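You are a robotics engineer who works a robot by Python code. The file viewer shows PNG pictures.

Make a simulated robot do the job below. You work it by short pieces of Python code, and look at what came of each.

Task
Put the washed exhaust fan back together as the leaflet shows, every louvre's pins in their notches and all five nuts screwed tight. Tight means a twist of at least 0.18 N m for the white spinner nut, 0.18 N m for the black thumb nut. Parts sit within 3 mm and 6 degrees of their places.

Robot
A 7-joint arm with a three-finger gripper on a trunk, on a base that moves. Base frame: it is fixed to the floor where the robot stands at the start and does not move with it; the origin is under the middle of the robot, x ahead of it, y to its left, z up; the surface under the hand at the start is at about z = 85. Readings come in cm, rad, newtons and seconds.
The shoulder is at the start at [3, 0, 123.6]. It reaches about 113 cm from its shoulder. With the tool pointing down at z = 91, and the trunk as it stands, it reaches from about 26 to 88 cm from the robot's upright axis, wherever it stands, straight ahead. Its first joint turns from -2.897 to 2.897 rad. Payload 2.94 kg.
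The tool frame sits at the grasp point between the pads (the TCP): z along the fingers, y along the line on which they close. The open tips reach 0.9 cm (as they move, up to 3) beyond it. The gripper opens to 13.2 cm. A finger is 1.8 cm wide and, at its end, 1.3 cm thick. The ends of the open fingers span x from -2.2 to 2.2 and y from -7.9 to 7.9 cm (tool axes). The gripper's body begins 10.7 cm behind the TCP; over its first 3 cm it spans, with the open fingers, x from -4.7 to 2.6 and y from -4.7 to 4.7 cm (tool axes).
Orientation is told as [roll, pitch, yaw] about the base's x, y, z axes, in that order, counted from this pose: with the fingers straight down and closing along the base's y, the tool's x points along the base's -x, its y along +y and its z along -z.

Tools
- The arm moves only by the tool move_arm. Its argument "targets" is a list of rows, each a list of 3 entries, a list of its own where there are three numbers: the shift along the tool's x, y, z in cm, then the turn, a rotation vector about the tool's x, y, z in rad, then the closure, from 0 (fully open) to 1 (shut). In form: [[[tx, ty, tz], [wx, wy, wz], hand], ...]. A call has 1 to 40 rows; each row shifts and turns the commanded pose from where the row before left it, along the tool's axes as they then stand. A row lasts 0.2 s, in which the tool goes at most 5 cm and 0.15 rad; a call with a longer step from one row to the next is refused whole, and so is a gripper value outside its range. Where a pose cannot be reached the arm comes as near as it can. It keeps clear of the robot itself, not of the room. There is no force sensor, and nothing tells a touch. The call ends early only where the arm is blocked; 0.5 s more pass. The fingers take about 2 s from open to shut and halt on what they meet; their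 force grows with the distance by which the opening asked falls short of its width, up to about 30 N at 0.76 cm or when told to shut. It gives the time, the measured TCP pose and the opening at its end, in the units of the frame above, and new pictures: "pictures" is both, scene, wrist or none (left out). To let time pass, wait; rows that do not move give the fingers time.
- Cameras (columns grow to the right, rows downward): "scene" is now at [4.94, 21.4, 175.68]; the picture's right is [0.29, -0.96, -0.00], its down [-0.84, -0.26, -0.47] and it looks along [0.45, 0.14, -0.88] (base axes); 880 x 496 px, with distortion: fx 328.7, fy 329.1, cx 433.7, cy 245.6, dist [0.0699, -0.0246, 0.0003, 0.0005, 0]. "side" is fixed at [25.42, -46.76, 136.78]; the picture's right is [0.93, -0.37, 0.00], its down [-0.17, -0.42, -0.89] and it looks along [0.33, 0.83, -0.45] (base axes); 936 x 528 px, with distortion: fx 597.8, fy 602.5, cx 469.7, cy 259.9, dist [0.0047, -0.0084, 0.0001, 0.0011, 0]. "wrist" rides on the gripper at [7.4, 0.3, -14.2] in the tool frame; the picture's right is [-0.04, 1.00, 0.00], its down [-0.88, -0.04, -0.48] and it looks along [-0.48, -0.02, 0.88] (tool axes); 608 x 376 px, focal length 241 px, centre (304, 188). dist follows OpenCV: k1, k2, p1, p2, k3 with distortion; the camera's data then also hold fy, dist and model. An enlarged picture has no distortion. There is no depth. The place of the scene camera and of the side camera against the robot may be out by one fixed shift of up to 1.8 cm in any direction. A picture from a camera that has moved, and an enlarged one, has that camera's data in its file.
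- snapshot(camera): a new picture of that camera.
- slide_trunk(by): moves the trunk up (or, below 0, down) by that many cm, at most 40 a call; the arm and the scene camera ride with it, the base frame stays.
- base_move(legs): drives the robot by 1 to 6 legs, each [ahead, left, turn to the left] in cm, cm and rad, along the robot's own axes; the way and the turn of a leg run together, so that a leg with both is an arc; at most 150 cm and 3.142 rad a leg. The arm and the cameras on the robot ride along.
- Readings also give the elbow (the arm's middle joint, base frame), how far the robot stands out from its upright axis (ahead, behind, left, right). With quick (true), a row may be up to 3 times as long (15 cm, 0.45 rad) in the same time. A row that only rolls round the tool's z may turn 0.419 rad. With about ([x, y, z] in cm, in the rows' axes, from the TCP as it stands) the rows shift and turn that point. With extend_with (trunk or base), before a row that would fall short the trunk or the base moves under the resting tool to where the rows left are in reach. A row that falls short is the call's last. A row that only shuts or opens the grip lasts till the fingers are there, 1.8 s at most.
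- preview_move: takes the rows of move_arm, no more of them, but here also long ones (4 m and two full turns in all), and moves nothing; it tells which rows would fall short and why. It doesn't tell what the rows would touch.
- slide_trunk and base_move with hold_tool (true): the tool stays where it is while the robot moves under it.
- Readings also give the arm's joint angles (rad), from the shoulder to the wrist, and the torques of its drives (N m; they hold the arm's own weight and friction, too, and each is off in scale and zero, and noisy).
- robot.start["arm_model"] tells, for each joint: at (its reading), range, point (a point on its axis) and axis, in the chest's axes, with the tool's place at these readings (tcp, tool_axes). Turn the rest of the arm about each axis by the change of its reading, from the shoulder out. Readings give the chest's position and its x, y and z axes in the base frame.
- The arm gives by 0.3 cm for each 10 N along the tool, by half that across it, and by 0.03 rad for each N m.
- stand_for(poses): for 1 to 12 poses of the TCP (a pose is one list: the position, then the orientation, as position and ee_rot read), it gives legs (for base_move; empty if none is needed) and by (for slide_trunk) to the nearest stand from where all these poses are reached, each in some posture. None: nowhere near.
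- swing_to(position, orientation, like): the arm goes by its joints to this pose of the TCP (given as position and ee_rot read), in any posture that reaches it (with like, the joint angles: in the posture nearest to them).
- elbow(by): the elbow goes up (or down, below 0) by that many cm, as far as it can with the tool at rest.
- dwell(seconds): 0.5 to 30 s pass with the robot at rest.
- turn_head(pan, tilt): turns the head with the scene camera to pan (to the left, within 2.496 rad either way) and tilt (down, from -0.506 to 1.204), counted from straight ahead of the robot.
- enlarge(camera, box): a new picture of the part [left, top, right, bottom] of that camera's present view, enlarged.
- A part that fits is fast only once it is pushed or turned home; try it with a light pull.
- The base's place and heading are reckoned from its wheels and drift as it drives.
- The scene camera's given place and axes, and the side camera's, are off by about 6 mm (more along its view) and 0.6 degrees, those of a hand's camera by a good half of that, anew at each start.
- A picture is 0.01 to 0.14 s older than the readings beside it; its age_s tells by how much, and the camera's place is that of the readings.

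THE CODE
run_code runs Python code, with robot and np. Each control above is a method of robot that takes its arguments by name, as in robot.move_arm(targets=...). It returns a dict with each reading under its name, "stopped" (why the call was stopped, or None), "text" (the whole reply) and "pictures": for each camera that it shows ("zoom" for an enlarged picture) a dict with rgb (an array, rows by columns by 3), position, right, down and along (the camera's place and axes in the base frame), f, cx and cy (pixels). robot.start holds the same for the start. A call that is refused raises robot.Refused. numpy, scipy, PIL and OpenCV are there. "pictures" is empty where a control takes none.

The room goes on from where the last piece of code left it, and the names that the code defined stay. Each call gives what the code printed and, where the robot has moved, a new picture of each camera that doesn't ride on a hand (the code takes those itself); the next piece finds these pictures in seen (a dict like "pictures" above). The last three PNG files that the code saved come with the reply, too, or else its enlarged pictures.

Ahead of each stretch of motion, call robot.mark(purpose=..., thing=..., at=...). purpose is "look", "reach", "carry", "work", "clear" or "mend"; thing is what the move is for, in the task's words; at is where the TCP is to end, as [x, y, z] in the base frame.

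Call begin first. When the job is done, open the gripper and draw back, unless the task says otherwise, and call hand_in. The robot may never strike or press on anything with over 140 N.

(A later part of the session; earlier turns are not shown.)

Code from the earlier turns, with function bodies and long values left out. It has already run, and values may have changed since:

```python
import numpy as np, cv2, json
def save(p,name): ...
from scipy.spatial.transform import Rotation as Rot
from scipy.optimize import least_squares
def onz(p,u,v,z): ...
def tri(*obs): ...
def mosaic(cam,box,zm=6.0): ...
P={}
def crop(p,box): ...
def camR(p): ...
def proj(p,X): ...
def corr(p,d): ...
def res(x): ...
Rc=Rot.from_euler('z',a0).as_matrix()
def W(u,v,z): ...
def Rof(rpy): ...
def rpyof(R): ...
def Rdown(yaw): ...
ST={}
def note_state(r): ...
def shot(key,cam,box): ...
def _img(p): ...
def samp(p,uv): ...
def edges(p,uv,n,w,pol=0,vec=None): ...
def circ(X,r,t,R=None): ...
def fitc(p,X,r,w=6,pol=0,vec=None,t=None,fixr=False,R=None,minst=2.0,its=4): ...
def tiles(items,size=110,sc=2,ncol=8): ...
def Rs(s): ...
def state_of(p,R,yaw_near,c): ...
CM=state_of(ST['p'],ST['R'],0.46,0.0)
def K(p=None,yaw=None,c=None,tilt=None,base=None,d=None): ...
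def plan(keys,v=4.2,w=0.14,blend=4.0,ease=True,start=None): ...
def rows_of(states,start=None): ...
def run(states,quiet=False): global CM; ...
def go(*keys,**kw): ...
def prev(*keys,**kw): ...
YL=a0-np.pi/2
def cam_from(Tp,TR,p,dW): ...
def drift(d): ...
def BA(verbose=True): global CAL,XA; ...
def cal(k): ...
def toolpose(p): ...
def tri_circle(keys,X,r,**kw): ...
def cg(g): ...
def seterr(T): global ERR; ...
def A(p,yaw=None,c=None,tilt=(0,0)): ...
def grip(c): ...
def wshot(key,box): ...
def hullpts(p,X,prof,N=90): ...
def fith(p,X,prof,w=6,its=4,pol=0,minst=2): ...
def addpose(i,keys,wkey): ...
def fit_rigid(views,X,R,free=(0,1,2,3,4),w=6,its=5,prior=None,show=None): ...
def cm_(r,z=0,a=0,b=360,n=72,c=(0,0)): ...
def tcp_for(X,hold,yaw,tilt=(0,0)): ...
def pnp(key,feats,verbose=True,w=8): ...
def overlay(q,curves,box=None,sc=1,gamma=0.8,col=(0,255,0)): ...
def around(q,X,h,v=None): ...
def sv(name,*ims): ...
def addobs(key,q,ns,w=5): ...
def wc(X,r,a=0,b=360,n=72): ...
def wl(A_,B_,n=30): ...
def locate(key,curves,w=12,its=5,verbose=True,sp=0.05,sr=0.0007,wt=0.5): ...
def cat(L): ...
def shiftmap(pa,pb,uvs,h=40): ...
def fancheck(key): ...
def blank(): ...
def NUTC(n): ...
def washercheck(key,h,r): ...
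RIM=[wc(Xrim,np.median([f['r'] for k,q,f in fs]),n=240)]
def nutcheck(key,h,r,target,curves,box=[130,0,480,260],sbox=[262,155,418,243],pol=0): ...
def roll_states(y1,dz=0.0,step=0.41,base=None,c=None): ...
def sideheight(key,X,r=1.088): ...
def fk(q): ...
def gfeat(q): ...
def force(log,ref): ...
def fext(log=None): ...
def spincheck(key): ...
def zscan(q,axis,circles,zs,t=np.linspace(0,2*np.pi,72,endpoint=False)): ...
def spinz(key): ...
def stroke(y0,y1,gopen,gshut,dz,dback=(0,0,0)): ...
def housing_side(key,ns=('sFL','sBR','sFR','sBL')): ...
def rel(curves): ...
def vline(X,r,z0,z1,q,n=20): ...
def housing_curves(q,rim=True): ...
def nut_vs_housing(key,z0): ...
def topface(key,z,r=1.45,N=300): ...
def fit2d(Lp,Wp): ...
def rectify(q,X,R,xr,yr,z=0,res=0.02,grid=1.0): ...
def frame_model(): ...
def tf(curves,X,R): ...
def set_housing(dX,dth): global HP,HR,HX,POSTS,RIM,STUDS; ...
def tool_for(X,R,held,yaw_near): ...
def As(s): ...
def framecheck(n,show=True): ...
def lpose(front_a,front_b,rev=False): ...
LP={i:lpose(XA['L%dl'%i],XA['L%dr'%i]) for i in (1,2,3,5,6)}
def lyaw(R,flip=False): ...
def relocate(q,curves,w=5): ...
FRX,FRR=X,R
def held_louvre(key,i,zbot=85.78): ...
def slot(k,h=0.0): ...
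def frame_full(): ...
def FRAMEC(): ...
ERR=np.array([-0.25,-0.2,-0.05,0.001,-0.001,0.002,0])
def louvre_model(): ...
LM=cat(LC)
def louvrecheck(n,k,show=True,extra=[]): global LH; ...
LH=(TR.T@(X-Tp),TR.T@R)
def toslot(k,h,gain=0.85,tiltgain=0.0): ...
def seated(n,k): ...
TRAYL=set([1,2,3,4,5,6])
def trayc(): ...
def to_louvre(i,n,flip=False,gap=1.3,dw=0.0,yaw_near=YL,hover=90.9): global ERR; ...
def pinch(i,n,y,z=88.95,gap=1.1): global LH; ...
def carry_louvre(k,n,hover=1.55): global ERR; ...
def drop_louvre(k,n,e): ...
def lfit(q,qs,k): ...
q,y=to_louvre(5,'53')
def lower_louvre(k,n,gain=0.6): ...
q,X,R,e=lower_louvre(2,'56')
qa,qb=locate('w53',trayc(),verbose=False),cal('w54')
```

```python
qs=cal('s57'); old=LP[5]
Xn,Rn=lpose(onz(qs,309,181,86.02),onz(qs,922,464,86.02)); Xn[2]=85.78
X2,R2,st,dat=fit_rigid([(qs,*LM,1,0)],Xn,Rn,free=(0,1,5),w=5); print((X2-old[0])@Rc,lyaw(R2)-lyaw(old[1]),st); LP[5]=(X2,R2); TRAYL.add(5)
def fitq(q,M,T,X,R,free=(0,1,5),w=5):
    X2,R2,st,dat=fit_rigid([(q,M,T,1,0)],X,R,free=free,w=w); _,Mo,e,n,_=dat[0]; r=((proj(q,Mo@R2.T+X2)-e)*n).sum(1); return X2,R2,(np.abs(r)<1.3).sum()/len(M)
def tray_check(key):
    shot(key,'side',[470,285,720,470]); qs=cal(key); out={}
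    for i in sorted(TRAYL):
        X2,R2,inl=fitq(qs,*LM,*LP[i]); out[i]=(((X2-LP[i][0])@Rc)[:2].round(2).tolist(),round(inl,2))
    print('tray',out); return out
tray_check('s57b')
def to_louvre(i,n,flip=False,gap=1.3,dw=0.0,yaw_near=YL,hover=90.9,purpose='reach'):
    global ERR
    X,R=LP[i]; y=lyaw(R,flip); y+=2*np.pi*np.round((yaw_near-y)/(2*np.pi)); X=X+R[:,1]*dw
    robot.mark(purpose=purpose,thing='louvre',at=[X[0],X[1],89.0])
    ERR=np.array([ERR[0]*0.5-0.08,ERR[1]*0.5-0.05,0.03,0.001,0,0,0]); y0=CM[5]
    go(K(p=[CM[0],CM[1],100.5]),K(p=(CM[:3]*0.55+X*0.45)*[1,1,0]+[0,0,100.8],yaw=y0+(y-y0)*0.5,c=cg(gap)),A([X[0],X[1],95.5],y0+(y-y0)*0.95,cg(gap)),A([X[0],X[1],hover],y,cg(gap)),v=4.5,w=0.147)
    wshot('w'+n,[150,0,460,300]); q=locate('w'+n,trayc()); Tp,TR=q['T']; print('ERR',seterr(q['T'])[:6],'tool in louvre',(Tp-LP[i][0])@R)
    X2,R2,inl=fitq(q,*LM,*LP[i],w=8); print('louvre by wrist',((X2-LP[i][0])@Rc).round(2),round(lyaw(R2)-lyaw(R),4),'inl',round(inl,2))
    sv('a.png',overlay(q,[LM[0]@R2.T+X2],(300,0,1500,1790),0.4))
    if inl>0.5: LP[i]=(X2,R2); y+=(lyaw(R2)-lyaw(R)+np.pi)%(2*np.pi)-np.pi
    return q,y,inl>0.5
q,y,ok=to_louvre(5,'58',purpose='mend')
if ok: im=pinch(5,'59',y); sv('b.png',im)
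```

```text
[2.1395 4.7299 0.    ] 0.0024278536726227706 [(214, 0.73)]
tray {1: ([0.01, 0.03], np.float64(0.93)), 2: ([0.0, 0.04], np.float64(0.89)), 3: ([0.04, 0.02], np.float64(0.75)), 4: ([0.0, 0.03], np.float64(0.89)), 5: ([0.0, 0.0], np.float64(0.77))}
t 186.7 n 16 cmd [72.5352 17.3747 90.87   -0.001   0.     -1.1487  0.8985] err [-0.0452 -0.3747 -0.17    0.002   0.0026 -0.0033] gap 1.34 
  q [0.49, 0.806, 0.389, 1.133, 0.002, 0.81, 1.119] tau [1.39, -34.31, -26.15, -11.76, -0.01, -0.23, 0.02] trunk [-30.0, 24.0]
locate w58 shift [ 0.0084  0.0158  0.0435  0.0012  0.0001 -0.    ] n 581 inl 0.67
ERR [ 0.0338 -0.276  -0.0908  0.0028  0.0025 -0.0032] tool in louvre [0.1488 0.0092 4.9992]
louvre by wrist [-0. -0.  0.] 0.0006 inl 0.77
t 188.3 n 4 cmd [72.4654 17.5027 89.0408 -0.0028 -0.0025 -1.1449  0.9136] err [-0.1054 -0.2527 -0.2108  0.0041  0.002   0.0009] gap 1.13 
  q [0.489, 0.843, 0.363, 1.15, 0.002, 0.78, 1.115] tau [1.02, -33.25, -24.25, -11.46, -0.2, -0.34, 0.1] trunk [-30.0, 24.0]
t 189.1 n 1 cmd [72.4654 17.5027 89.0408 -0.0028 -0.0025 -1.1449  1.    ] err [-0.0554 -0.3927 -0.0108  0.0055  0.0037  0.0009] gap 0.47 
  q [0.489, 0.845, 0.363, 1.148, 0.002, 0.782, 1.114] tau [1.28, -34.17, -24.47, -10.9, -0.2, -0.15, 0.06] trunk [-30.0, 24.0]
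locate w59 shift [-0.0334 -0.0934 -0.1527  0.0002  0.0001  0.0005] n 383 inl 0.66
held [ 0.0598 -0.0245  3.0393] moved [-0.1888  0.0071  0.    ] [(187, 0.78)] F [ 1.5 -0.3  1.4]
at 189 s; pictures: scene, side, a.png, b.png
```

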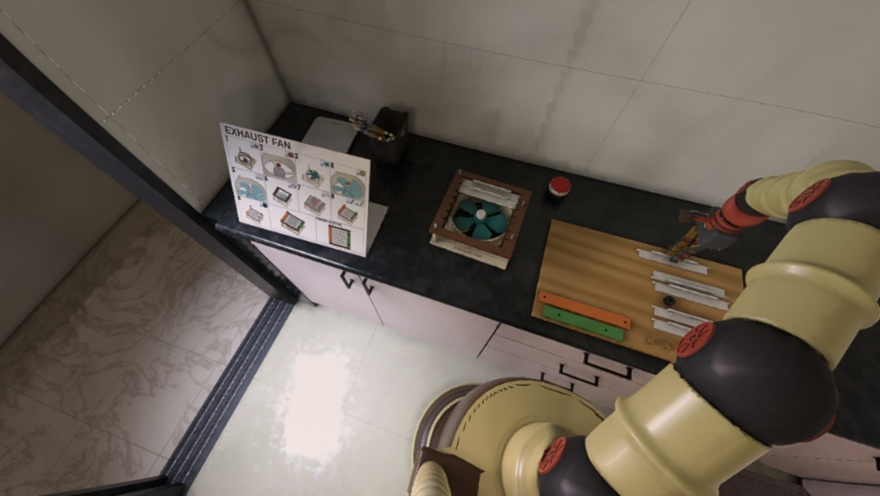

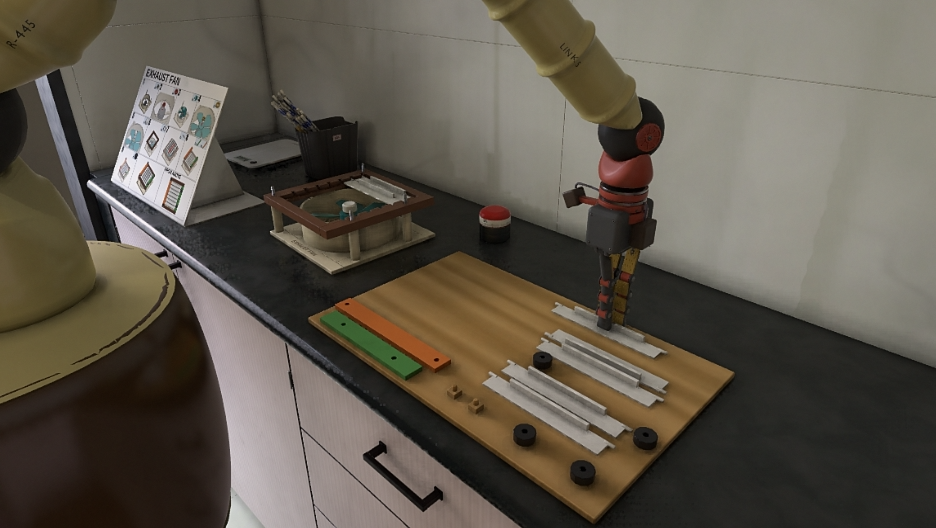

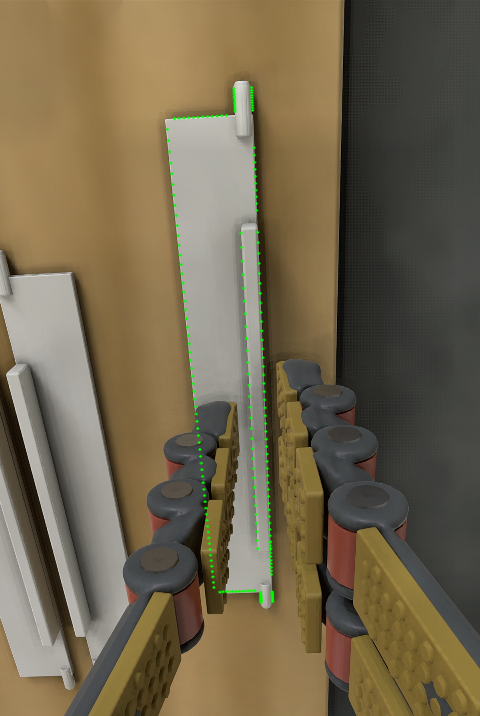

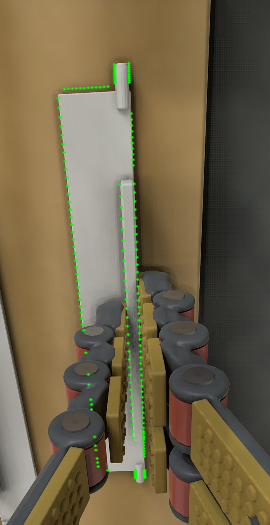

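```python
import inspect
_edges=edges
def fit_rigid(views,X,R,free=(0,1,2,3,4),w=6,its=5,prior=None):
    X=np.array(X,float); R=np.array(R,float); X0,R0_=X.copy(),R.copy(); free=list(free)
    for it in range(its):
        dat=[]
        for q,M,Tg,wt,pol in views:
            uv=proj(q,M@R.T+X); tg=proj(q,(M+1e-2*Tg)@R.T+X)-uv; n=np.stack([tg[:,1],-tg[:,0]],-1); n/=np.linalg.norm(n,axis=1)[:,None]
            if pol in (1,-1): n*=np.sign(((uv-uv.mean(0))*n).sum(1))[:,None]
            e,st=edges(q,uv,n,max(w*0.65**it,2.0),**(dict(vec=pol) if isinstance(pol,tuple) else dict(pol=pol))); h,wd=q['rgb'].shape[:2]
            ok=(st>(4 if isinstance(pol,tuple) else 1.2))&(e[:,0]>1)&(e[:,1]>1)&(e[:,0]<wd-1)&(e[:,1]<h-1); dat.append((q,M[ok],e[ok],n[ok],wt))
        def app(x):
            d=np.zeros(6); d[free]=x; return X+d[:3],Rot.from_rotvec(d[3:]).as_matrix()@R
        def f(x):
            X2,R2=app(x); r=[((proj(q,M@R2.T+X2)-e)*n).sum(1)*wt for q,M,e,n,wt in dat]; r=np.concatenate(r); c=max(0.7,3*0.5**it)
            r=np.sign(r)*c*np.sqrt(np.log1p((r/c)**2))
            return r if prior is None else np.r_[r,np.r_[X2-X0,Rot.from_matrix(R2@R0_.T).as_rotvec()]/prior]
        s=least_squares(f,np.zeros(len(free)),x_scale=[[1,1,1,.1,.1,.1][i] for i in free]); X,R=app(s.x)
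    st=[(len(M),round(float(np.median(np.abs(((proj(q,M@R.T+X)-e)*n).sum(1)))),2)) for q,M,e,n,wt in dat if len(M)]
    return X,R,st,dat
WHITE=(0.2,0.3,1.0)
def louvre_model():   # counter-clockwise outline
    L=[wl([-8.6,-2.24,0.23],[8.6,-2.24,0.23],50),wl([8.86,-2.0,0.23],[8.86,-0.5,0.23],20),wl([-8.86,-0.5,0.23],[-8.86,-2.0,0.23],24),wl([5.8,0.25,1.3],[-5.8,0.25,1.3],30),
       wl([8.0,0.25,0.23],[6.3,0.25,0.23],10),wl([-6.3,0.25,0.23],[-8.0,0.25,0.23],10),
       wl([9.5,0.25,0.25],[8.95,0.25,0.25],8),wl([8.95,-0.25,0.25],[9.5,-0.25,0.25],8),wl([-8.95,0.25,0.25],[-9.5,0.25,0.25],8),wl([-9.5,-0.25,0.25],[-8.95,-0.25,0.25],8)]
    return L
LC=louvre_model(); LM=cat(LC)
def fitq(q,M,T,X,R,free=(0,1,5),w=5,pol=WHITE):
    X2,R2,st,dat=fit_rigid([(q,M,T,1,pol)],X,R,free=free,w=w,its=6); _,Mo,e,n,_=dat[0]; r=((proj(q,Mo@R2.T+X2)-e)*n).sum(1); return X2,R2,(np.abs(r)<1.5).sum()/len(M)
def inhand(q,X,R):
    global LH
    Tp,TR=q['T']; X2,R2,inl=fitq(q,*LM,X,R,free=(0,1,5),w=20); X2,R2,inl=fitq(q,*LM,X2,R2,free=(0,1,2,5),w=10); LH=(TR.T@(X2-Tp),TR.T@R2); print('held',LH[0],'moved',(X2-X)@Rc,'inl',round(inl,2))
    return np.hstack([overlay(q,[LM[0]@R2.T+X2],around(q,X2+R2@[s*8.8,-0.8,0],150,120),1) for s in (-1,1)])
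q=locate('w59',trayc()); sv('b.png',inhand(q,*LP[5]))
def pinch(i,n,y,z=89.0,gap=1.1):
    X,R=LP[i]; go(A([X[0],X[1],z],y,cg(gap)),v=1.2); grip(1.0)
    assert 0.3<ST['gap']<0.7,'nothing held'
    TRAYL.discard(i); wshot('w'+n,[150,0,460,300]); q=locate('w'+n,trayc()); seterr(q['T']); return inhand(q,X,R)
def lfit(q,qs,k):
    Tp,TR=q['T']
    X,R,st,dat=fit_rigid([(q,*LM,1,WHITE)],Tp+TR@LH[0],TR@LH[1],free=range(6),w=6,its=5,prior=np.array([.2,.2,.01,.002,.002,.004]))
    S,SR=slot(k); e=[((X+R@[s*9.4,0,0]-S)@SR-[s*9.4,0,0]) for s in (-1,1)]
    print(st,'in tool',TR.T@(X-Tp),'rot',Rot.from_matrix(SR.T@R).as_rotvec()); print(' left pin',e[0].round(3),'right pin',e[1].round(3),'(a,b,z over seat)')
    return X,R,e
q,X,R,e=carry_louvre(2,'60'); assert ST['gap']>0.3
q,X,R,e=lower_louvre(2,'61')
```

```text
locate w59 shift [-0.0365 -0.096  -0.1538  0.0003  0.0001  0.0006] n 304 inl 0.64
held [-0.0853 -0.0305  3.0548] moved [-0.1959 -0.1391 -0.0168] inl 0.82
t 193.5 n 16 cmd [47.1652 67.4169 97.3226 -0.004   0.002  -1.1948  1.    ] err [ 0.0548  0.0731 -0.0326  0.0007  0.001  -0.0022] gap 0.47 
  q [-0.342, 0.606, 0.41, 1.323, 0.002, 0.801, 1.997] tau [1.06, -30.74, -25.2, -12.22, -0.1, -0.06, 0.03] trunk [-30.0, 24.0]
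locate w60 shift [-0.0494  0.0548  0.0965  0.0005  0.0003  0.0015] n 393 inl 0.58
ERR [ 0.019   0.189   0.0602  0.0008  0.0007 -0.0003] F [0.8 0.1 0.6]
[(139, 0.44)] in tool [-0.0838 -0.0407  3.0509] rot [-0.005  -0.0032  0.0014]
 left pin [-0.251  0.093  1.504] right pin [-0.251  0.119  1.565] (a,b,z over seat)
t 194.7 n 2 cmd [47.155  67.2447 96.8685 -0.004   0.002  -1.1962  1.    ] err [-0.125  -0.1047 -0.1185 -0.0012  0.0003 -0.0008] gap 0.47 
  q [-0.34, 0.604, 0.415, 1.332, 0.0, 0.789, 1.997] tau [0.61, -31.33, -24.32, -11.45, -0.16, -0.26, 0.08] trunk [-30.0, 24.0]
locate w61 shift [0.058  0.0588 0.1934 0.0004 0.0005 0.0017] n 390 inl 0.62
ERR [-0.0321  0.004   0.0653 -0.0007  0.0003  0.0018] F [ 0.5 -0.   1.1]
[(140, 0.42)] in tool [-0.0831 -0.0384  3.0421] rot [-0.0081 -0.0037  0.0018]
 left pin [ 0.063 -0.097  1.06 ] right pin [ 0.063 -0.063  1.129] (a,b,z over seat)
at 195 s; pictures: scene, side, b.png, a.png
```

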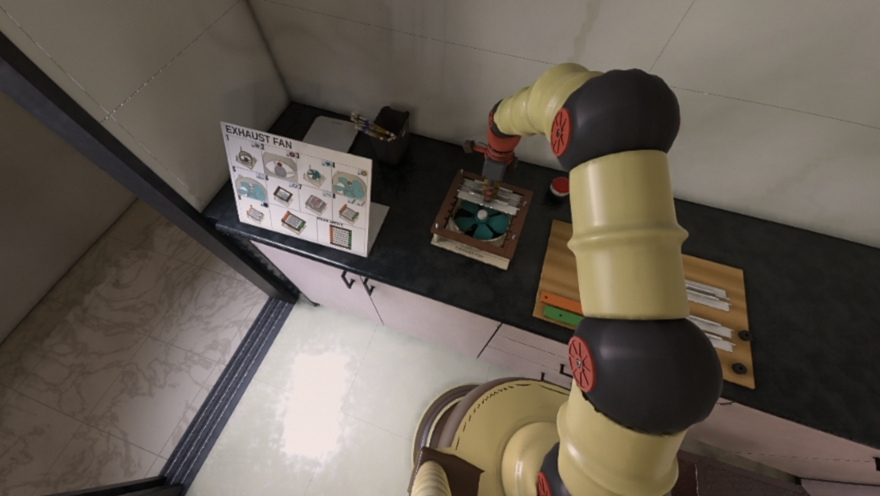

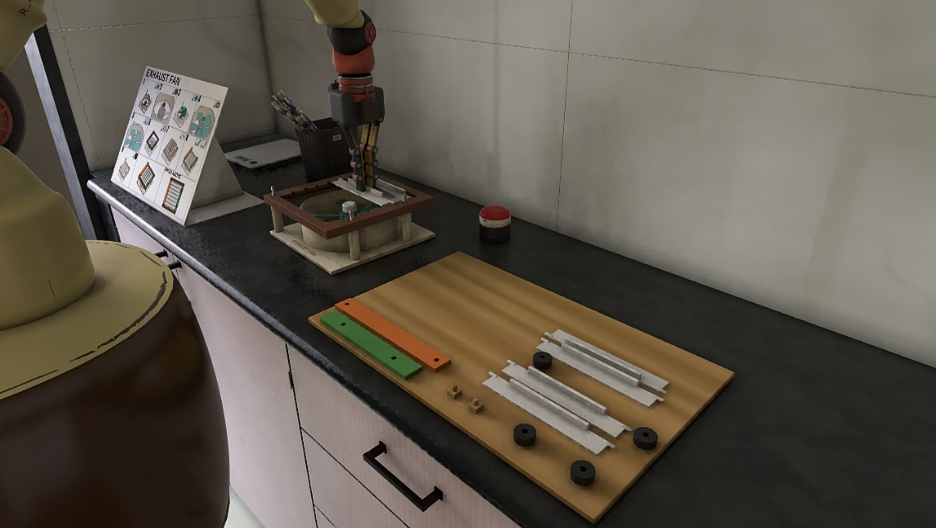

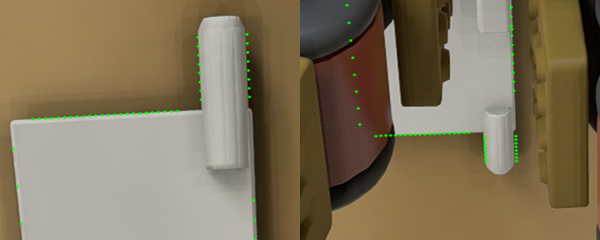

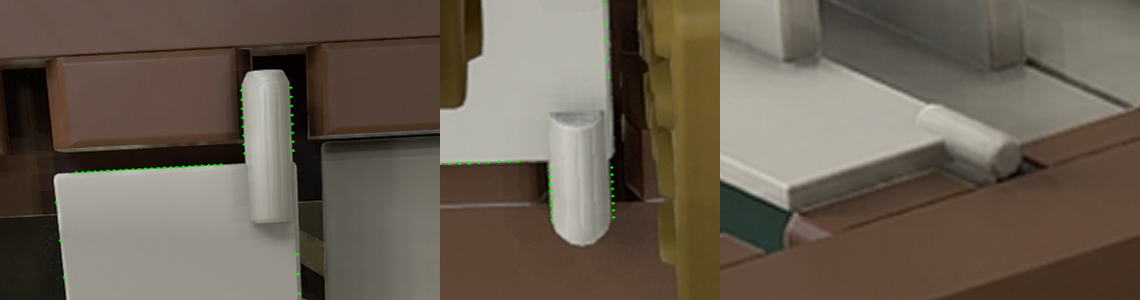

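```python
def seated(n,k):
    wshot('w'+n,[130,0,470,300]); shot('s'+n,'side',[262,160,440,248])
    q=locate('w'+n,FRAMEC()); seterr(q['T']); qs=cal('s'+n); S,SR=slot(k)
    X,R,inl=fitq(q,*LM,S,SR,free=(0,1,2,5),w=14)
    print('seated?',round(inl,2),[((X+R@[s*9.4,0,0]-S)@SR-[s*9.4,0,0]).round(2) for s in (-1,1)])
    sv('a.png',overlay(q,[],around(q,X+R@[-9,-0.5,0],220,150),1),overlay(qs,[],around(qs,X,260,150),1)); return X,R
def drop_louvre(k,n,e,g=0.7):
    m=(e[0]+e[1])/2; d=FRR@np.array([-g*m[0],-g*m[1],0]); h=m[2]-0.22
    run([K(d=d+[0,0,-h*f]) for f in (0.05,0.35,0.7,1.0)])
    q,X,R,e=louvrecheck(n,k,show=False)
    if max(e[0][2],e[1][2])<0.45 and fext()[0][2]<5:
        robot.mark(purpose='clear',thing='louvre',at=list(ST['p'])); grip(cg(1.15)); seated(n+'s',k); return True
    print('NOT DOWN'); return False
drop_louvre(2,'62',e)
tray_check('s62t')
```

```text
t 195.9 n 4 cmd [47.191  67.3064 95.994  -0.004   0.002  -1.1962  1.    ] err [-0.091  -0.0064  0.426  -0.0105 -0.0034 -0.0029] gap 0.47 
  q [-0.344, 0.618, 0.414, 1.321, -0.014, 0.792, 2.012] tau [1.94, -26.53, -21.4, -10.26, -0.08, -0.68, -0.04] trunk [-30.0, 24.0]
locate w62 shift [ 0.0727  0.0446  0.0643 -0.0002 -0.0001  0.002 ] n 264 inl 0.76
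ERR [ 0.0126 -0.0117  0.4648 -0.0117 -0.0034 -0.0006] F [-1.2  0.2  8.4]
[(112, 0.38)] in tool [-0.1119 -0.0286  3.0386] rot [-0.0098 -0.0154 -0.0032]
 left pin [0.115 0.049 0.48 ] right pin [ 0.113 -0.01   0.769] (a,b,z over seat)
NOT DOWN
tray {1: ([0.02, 0.03], np.float64(1.0)), 2: ([0.06, 0.04], np.float64(1.0)), 3: ([0.05, 0.03], np.float64(0.99)), 4: ([0.15, 0.03], np.float64(0.82))}
at 196 s; pictures: scene, side, 1511_zoom.png, 1512_zoom.png, 1513_zoom.png
```

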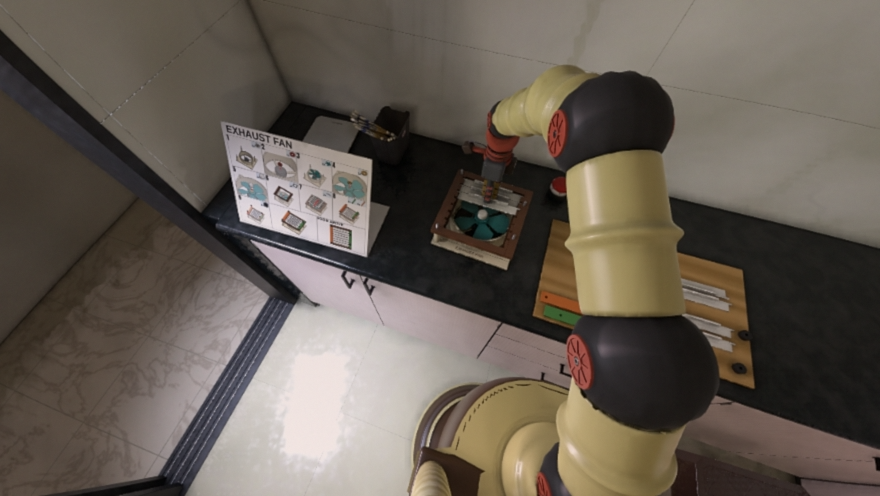

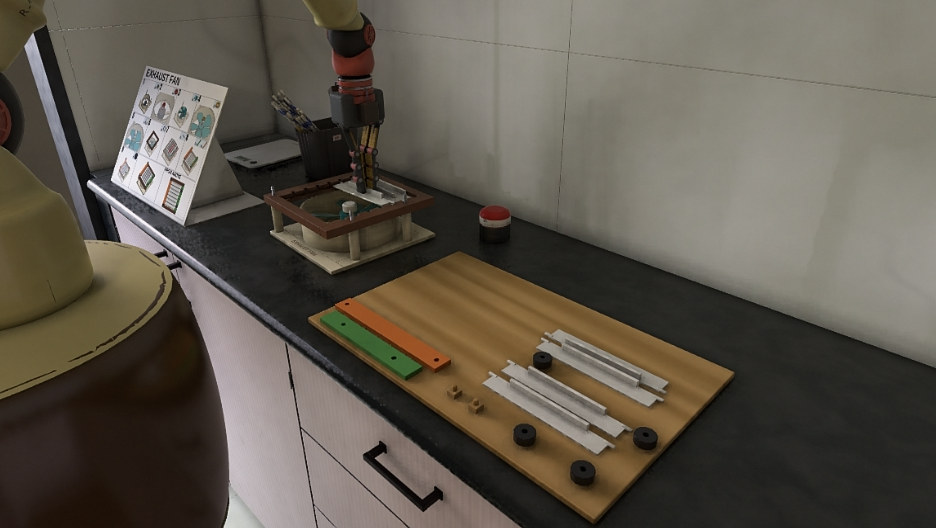

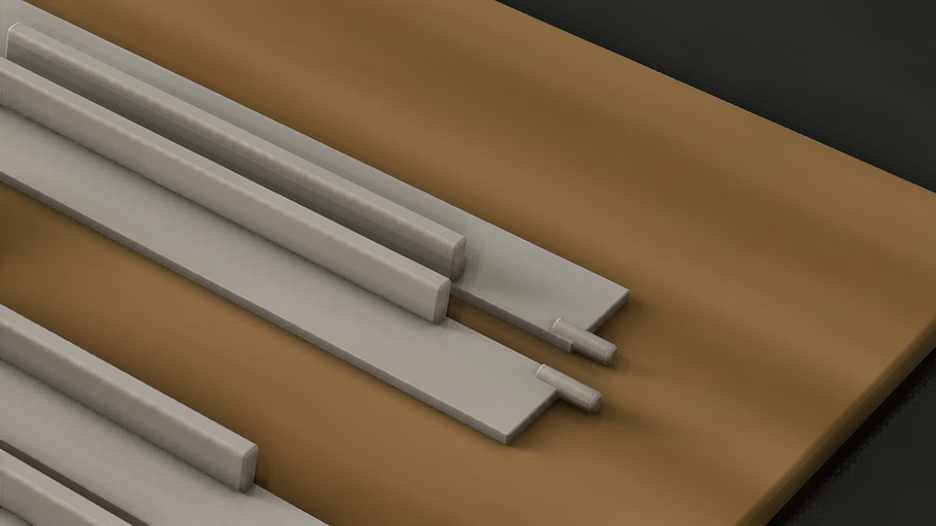

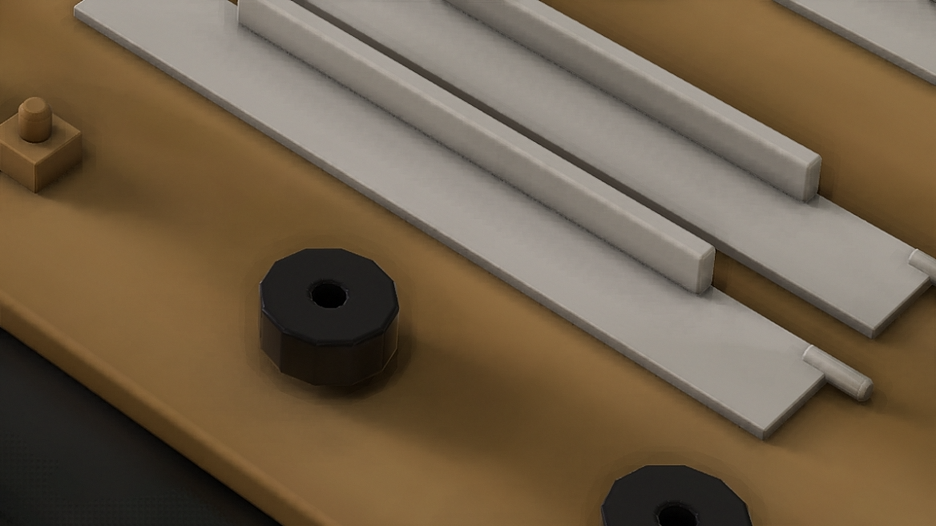

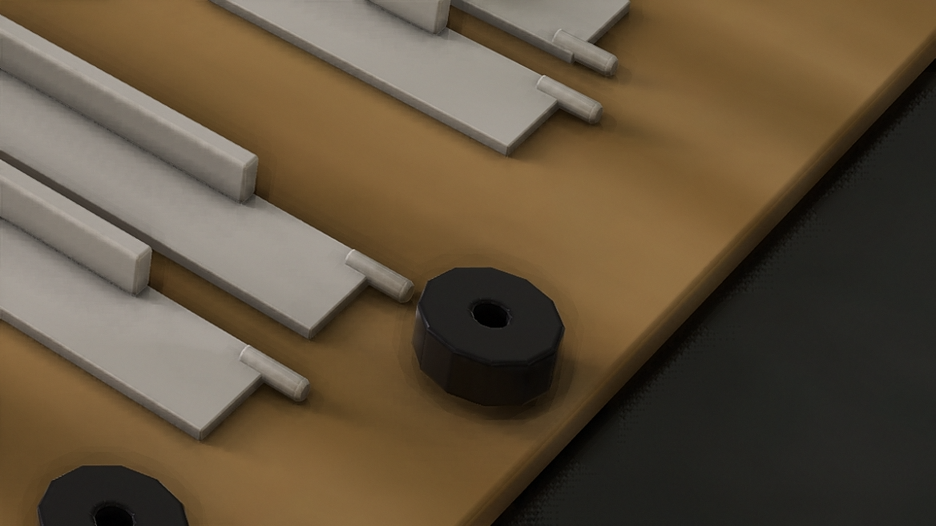

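```python
robot.mark(purpose='mend',thing='louvre',at=[47.15,67.35,96.1])
d=FRR@np.array([-0.12,0,0])
run([K(d=d*0.5+[0,0,0.35]),K(d=d+[0,0,0.45]),K(d=d+[0,0,0.3]),K(d=d+[0,0,0.0])])
q,X,R,e=louvrecheck('63',2)
```

```text
t 197.2 n 4 cmd [47.147  67.4181 95.994  -0.004   0.002  -1.1962  1.    ] err [-0.017  -0.1781  0.156   0.0113  0.0041 -0.0008] gap 0.47 
  q [-0.337, 0.613, 0.421, 1.326, 0.014, 0.775, 1.984] tau [0.97, -29.55, -22.63, -10.28, -0.24, -0.12, 0.05] trunk [-30.0, 24.0]
locate w63 shift [ 0.0576  0.1573  0.1152 -0.0006  0.0001  0.001 ] n 273 inl 0.63
ERR [ 0.055  -0.0589  0.2544  0.0105  0.0041 -0.    ] F [ 0.7 -0.5  3.8]
[(110, 0.25)] in tool [-0.1111 -0.0368  3.0346] rot [-0.0101  0.0072 -0.0031]
 left pin [-0.018  0.067  0.483] right pin [-0.019  0.008  0.348] (a,b,z over seat)
at 197 s; pictures: scene, side, a.png
```

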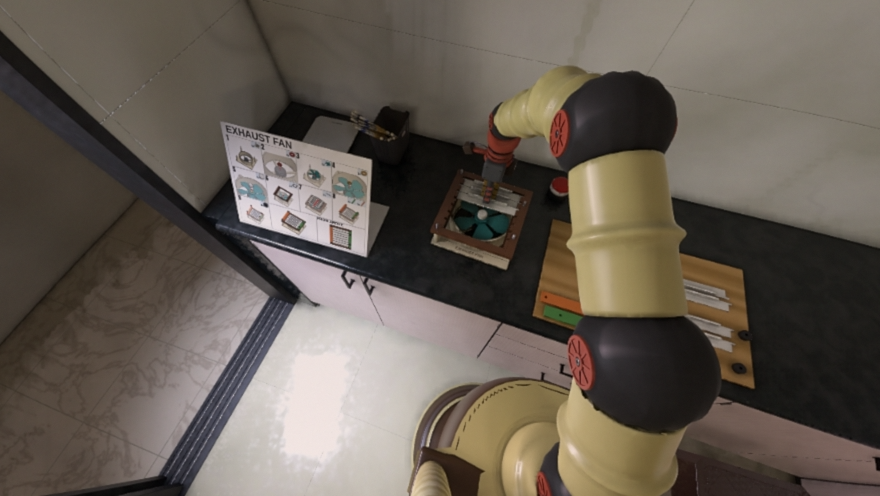

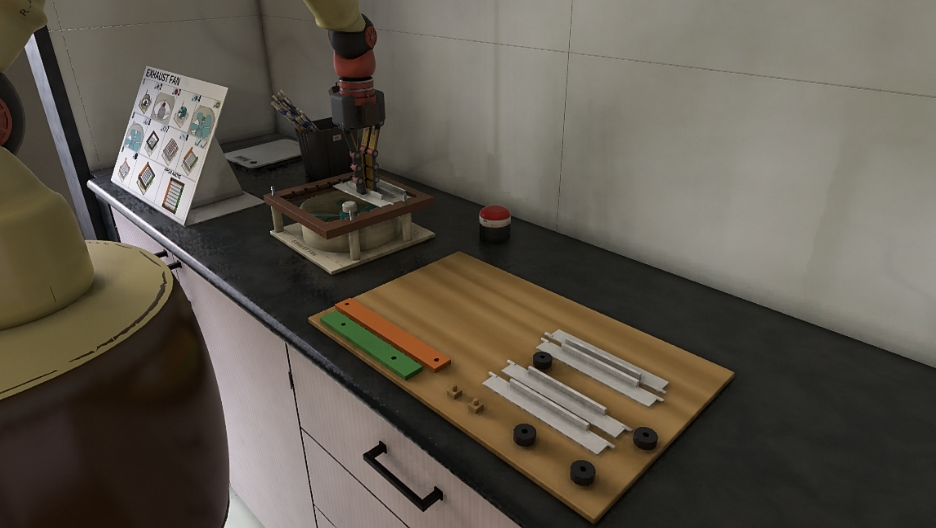

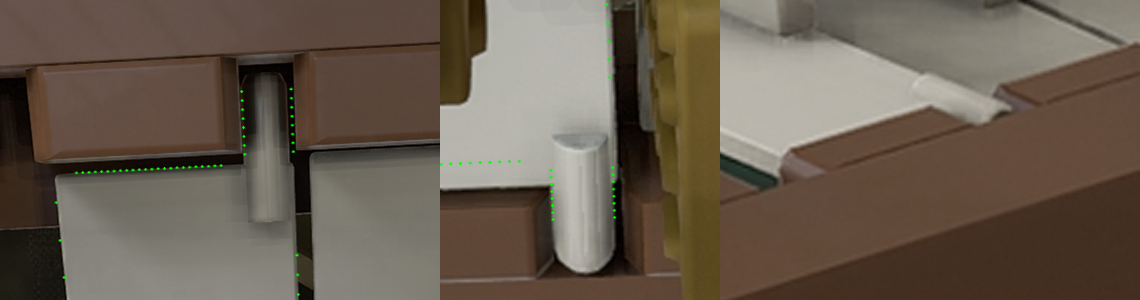

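```python
robot.mark(purpose='clear',thing='louvre',at=list(ST['p'])); grip(cg(1.15)); X,R=seated('64',2)
q=locate('w64',FRAMEC(),verbose=False); sv('b.png',overlay(q,[LM[0]@R.T+X],around(q,X+R@[9,0,0],90,75),3))
```

```text
t 197.9 n 1 cmd [47.147  67.4181 95.994  -0.004   0.002  -1.1962  0.9098] err [ 0.063  -0.2781  0.056   0.0031 -0.0024 -0.0018] gap 1.21 
  q [-0.34, 0.613, 0.421, 1.328, 0.002, 0.773, 1.995] tau [0.47, -29.91, -23.75, -10.95, -0.16, -0.16, 0.1] trunk [-30.0, 24.0]
locate w64 shift [-0.0183  0.0579 -0.0225  0.0004  0.0002  0.001 ] n 255 inl 0.67
seated? 0.8 [array([0.06, 0.08, 0.12]), array([0.06, 0.05, 0.12])]
at 198 s; pictures: scene, side, a.png, b.png
```

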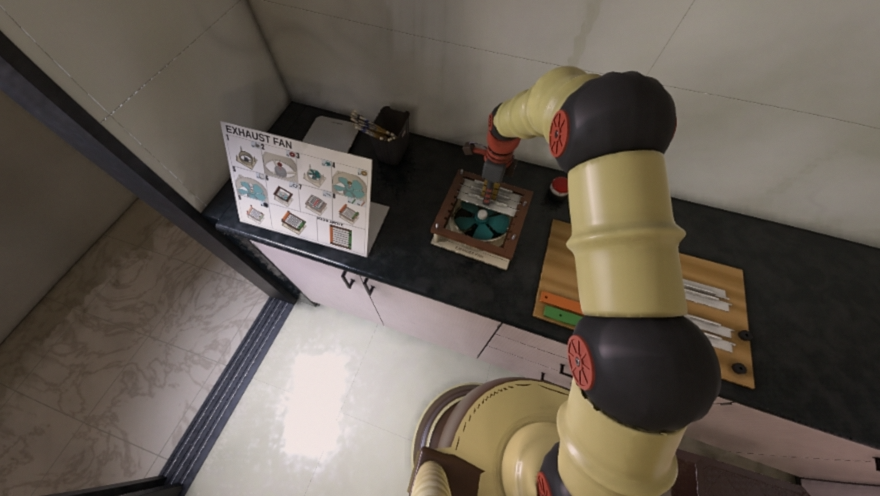

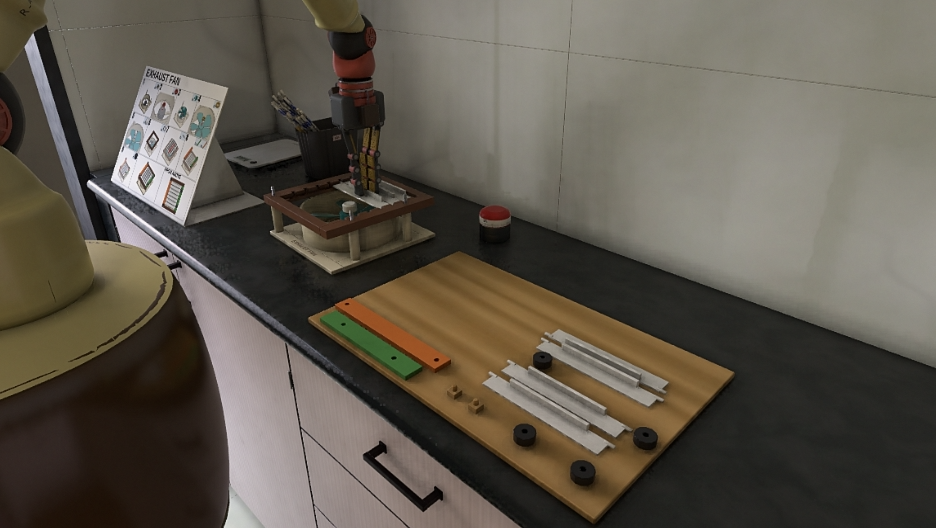

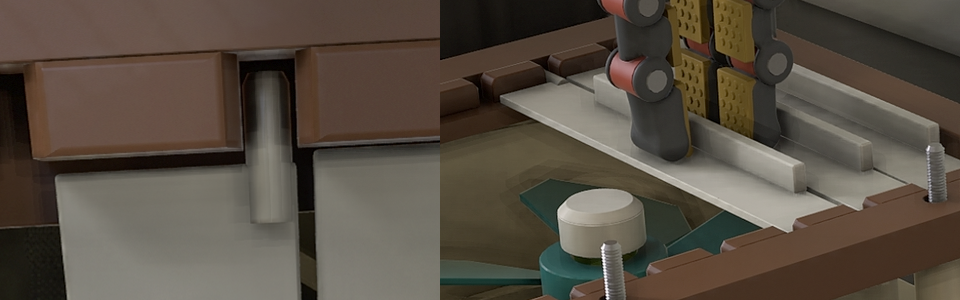

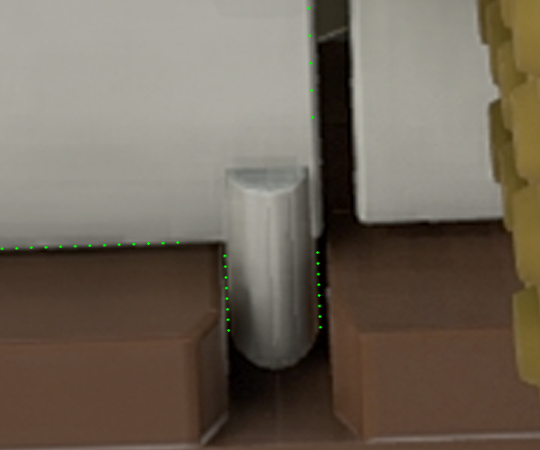

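```python
q,y,ok=to_louvre(3,'65',gap=1.9,dw=-0.5)
X4,R4,inl=fitq(q,*LM,*LP[4],w=8); print('L4 rel L3',(X4-LP[3][0])@LP[3][1],inl); 
sv('b.png',overlay(q,[LM[0]@R4.T+X4],(500,100,1300,1000),0.7))
```

```text
t 202.7 n 18 cmd [65.2501  8.9494 90.87   -0.001   0.     -1.1477  0.853 ] err [ 0.0099 -0.4294  0.14    0.0001 -0.0004 -0.0003] gap 1.89 
  q [0.623, 0.644, 0.482, 1.326, 0.002, 0.682, 0.984] tau [0.65, -31.39, -24.16, -10.79, -0.04, -0.24, 0.08] trunk [-30.0, 24.0]
locate w65 shift [ 0.0703  0.0034 -0.1077 -0.0008 -0.0001  0.0008] n 634 inl 0.69
ERR [ 0.0614 -0.3438 -0.0354 -0.0008 -0.0019 -0.    ] tool in louvre [ 0.2269 -0.5005  5.0546]
louvre by wrist [-0.03  0.    0.  ] -0.0015 inl 0.9
L4 rel L3 [-0.5198  1.5372  0.    ] 0.5909090909090909
at 203 s; pictures: scene, side, a.png, b.png
```

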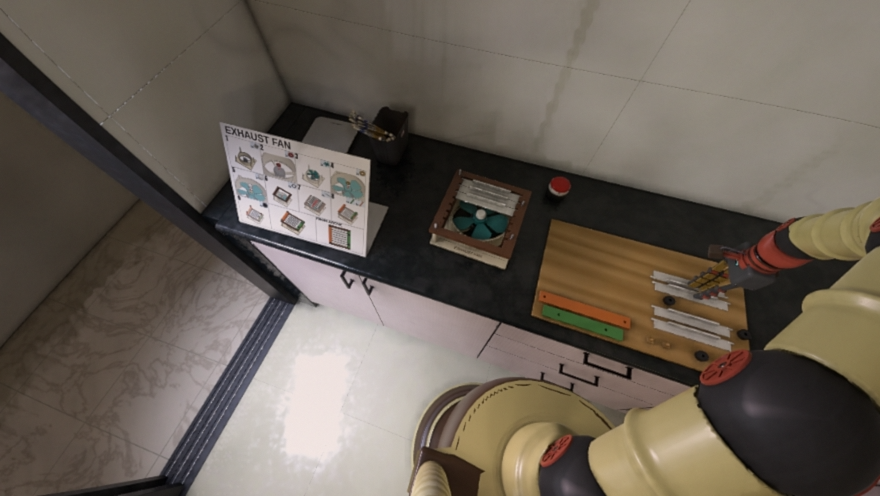

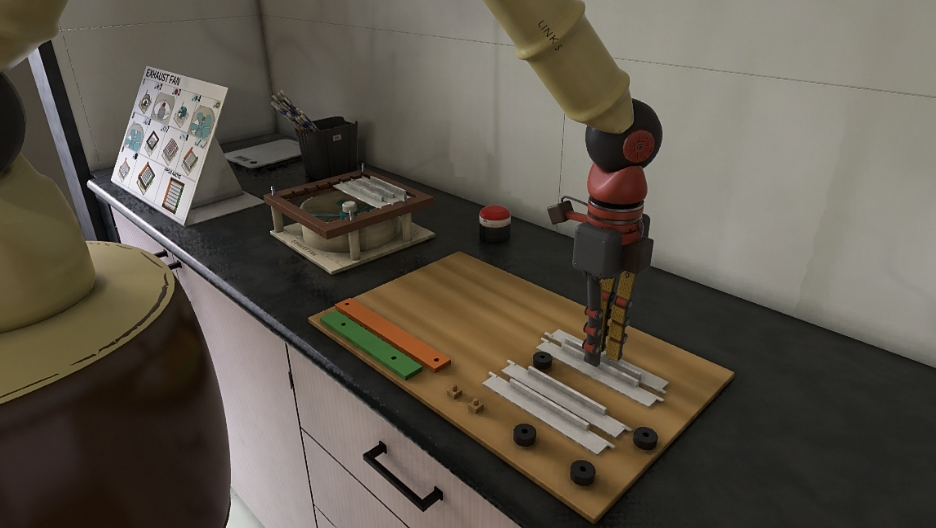

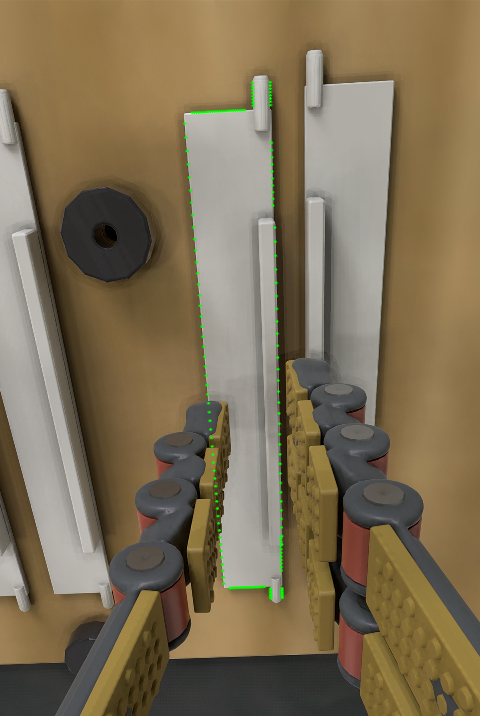

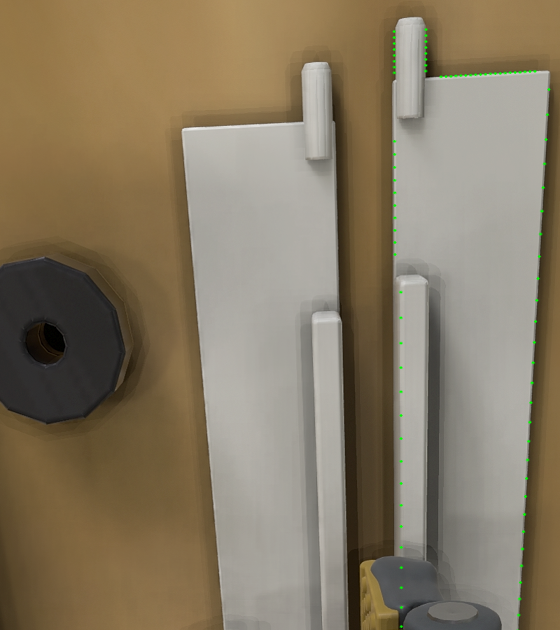

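```python
LP[4]=(X4,R4); X3,R3=LP[3]; p=X3+R3@[-0.15,-0.5,0]
robot.mark(purpose='work',thing='louvre (slide its neighbour back to make room for a finger)',at=list(X3+R3@[-0.15,0.4,3.95]))
go(A([p[0],p[1],89.72],y),v=0.7); F=fext()[0]; print(F)
if F[2]<2.0: run([K(d=[0,0,-0.15])]); F=fext()[0]; print(F)
d=R3[:,1]*0.9; run([K(d=d*f) for f in (0.2,0.5,0.8,1.0)]); print(fext()[0])
wshot('w66',[150,0,460,300]); TRAYL.discard(4); q=locate('w66',trayc()); TRAYL.add(4); Tp,TR=q['T']; print(seterr(q['T']),(Tp-X3)@R3)
best=max((fitq(q,*LM,X4+R3[:,1]*dw,R4,w=12) for dw in (0,0.3,0.6,0.9,1.2)),key=lambda t:t[2]); print('L4 rel L3',(best[0]-X3)@R3,lyaw(best[1])-lyaw(R4),best[2])
sv('a.png',overlay(q,[LM[0]@best[1].T+best[0]],(500,50,1400,1790),0.45))
```

```text
t 203.9 n 4 cmd [65.071   9.2852 89.7554  0.0008  0.0019 -1.1491  0.853 ] err [ 0.089  -0.4452  0.2746  0.     -0.0037  0.0011] gap 1.85 
  q [0.62, 0.67, 0.454, 1.349, 0.003, 0.66, 0.986] tau [0.49, -28.98, -22.6, -10.38, 0.12, -0.36, 0.03] trunk [-30.0, 24.0]
[-0.3257 -1.6176  3.5168]
t 205.0 n 4 cmd [65.8922  9.6535 89.7554  0.0008  0.0019 -1.1491  0.853 ] err [-0.0622 -0.2235  0.1946 -0.0009 -0.0041  0.0011] gap 1.87 
  q [0.611, 0.688, 0.445, 1.326, 0.003, 0.672, 0.995] tau [0.15, -28.39, -21.28, -8.98, 0.04, -0.25, 0.08] trunk [-30.0, 24.0]
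[ 0.0626 -1.653   5.5762]
locate w66 shift [ 0.0142 -0.0718 -0.0845  0.0003 -0.0002  0.0002] n 473 inl 0.74
[ 0.048  -0.2992  0.1018 -0.0013 -0.0057  0.0015  0.    ] [-0.1962  0.406   4.0772]
L4 rel L3 [-0.5841  1.7307  0.    ] 4.3036311492272716e-05 0.6988636363636364
at 205 s; pictures: scene, side, a.png
```

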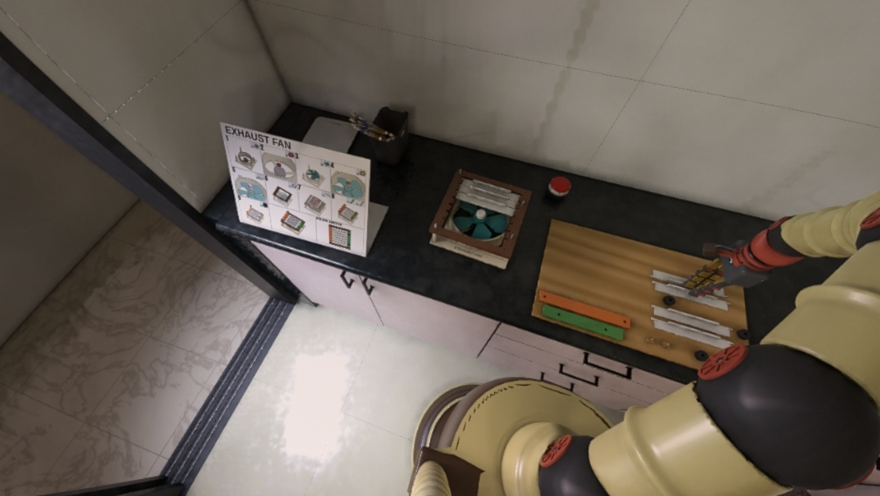

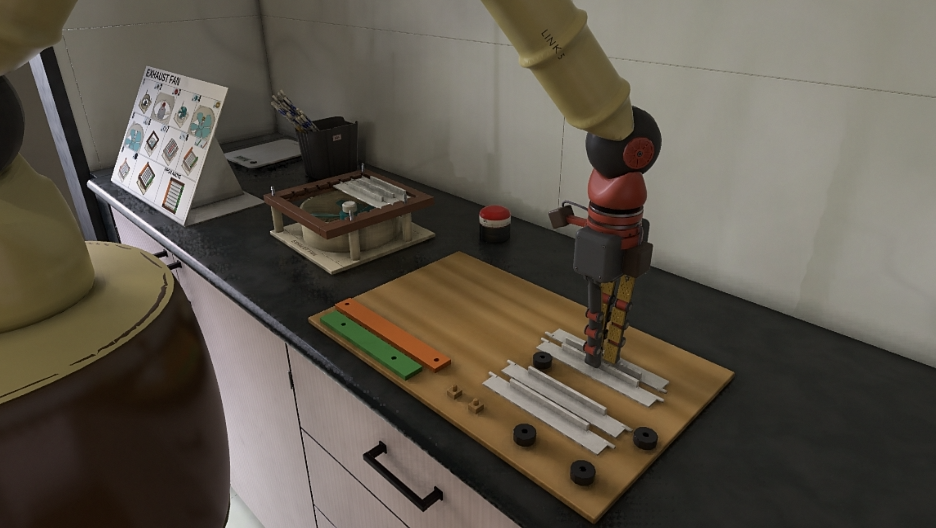

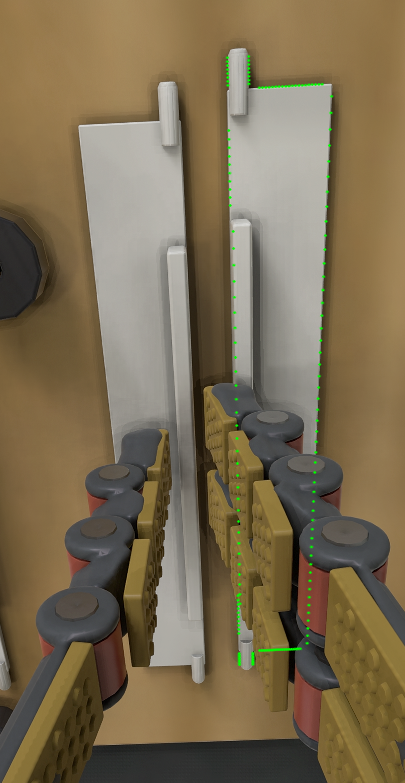

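```python
LP[4]=(best[0],best[1]); X4,R4=LP[4]
grip(cg(2.9)); print(fext()[0])
def l4check(n):
    wshot('w'+n,[150,0,460,300]); TRAYL.discard(4); q=locate('w'+n,trayc()); TRAYL.add(4); Tp,TR=q['T']; print(seterr(q['T']),(Tp-X3)@R3)
    best=max((fitq(q,*LM,LP[4][0]+R3[:,1]*dw,LP[4][1],w=12) for dw in (0,0.3,0.6,0.9)),key=lambda t:t[2]); print('L4 rel L3',(best[0]-X3)@R3,lyaw(best[1])-lyaw(R4),best[2]); LP[4]=best[:2]
    a,b,inl=fitq(q,*LM,*LP[3],w=10); print('L3',(a-X3)@R3,inl)
    shot('s'+n,'side',[545,320,701,408])
    sv('a.png',overlay(q,[LM[0]@best[1].T+best[0]],(500,50,1400,1300),0.42),P['s'+n]['rgb']); return q
q=l4check('67')
```

```text
t 205.7 n 1 cmd [65.8922  9.6535 89.7554  0.0008  0.0019 -1.1491  0.7773] err [-0.0822 -0.1935  0.1746  0.0022 -0.006   0.0001] gap 2.92 
  q [0.611, 0.688, 0.445, 1.328, 0.005, 0.672, 0.993] tau [0.65, -29.11, -22.09, -9.53, 0.06, -0.26, 0.0] trunk [-30.0, 24.0]
[ 0.2565 -1.5145  4.1671]
locate w67 shift [ 0.0221 -0.0722 -0.0721  0.      0.0001  0.0007] n 461 inl 0.78
[ 0.0345 -0.2723  0.0964  0.0004 -0.0066  0.0017  0.    ] [-0.2263  0.4047  4.0717]
L4 rel L3 [-0.6206  1.8847  0.    ] -0.0003565210495590776 0.75
L3 [-0.0015  0.0022  0.    ] 0.9034090909090909
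at 206 s; pictures: scene, side, a.png
```

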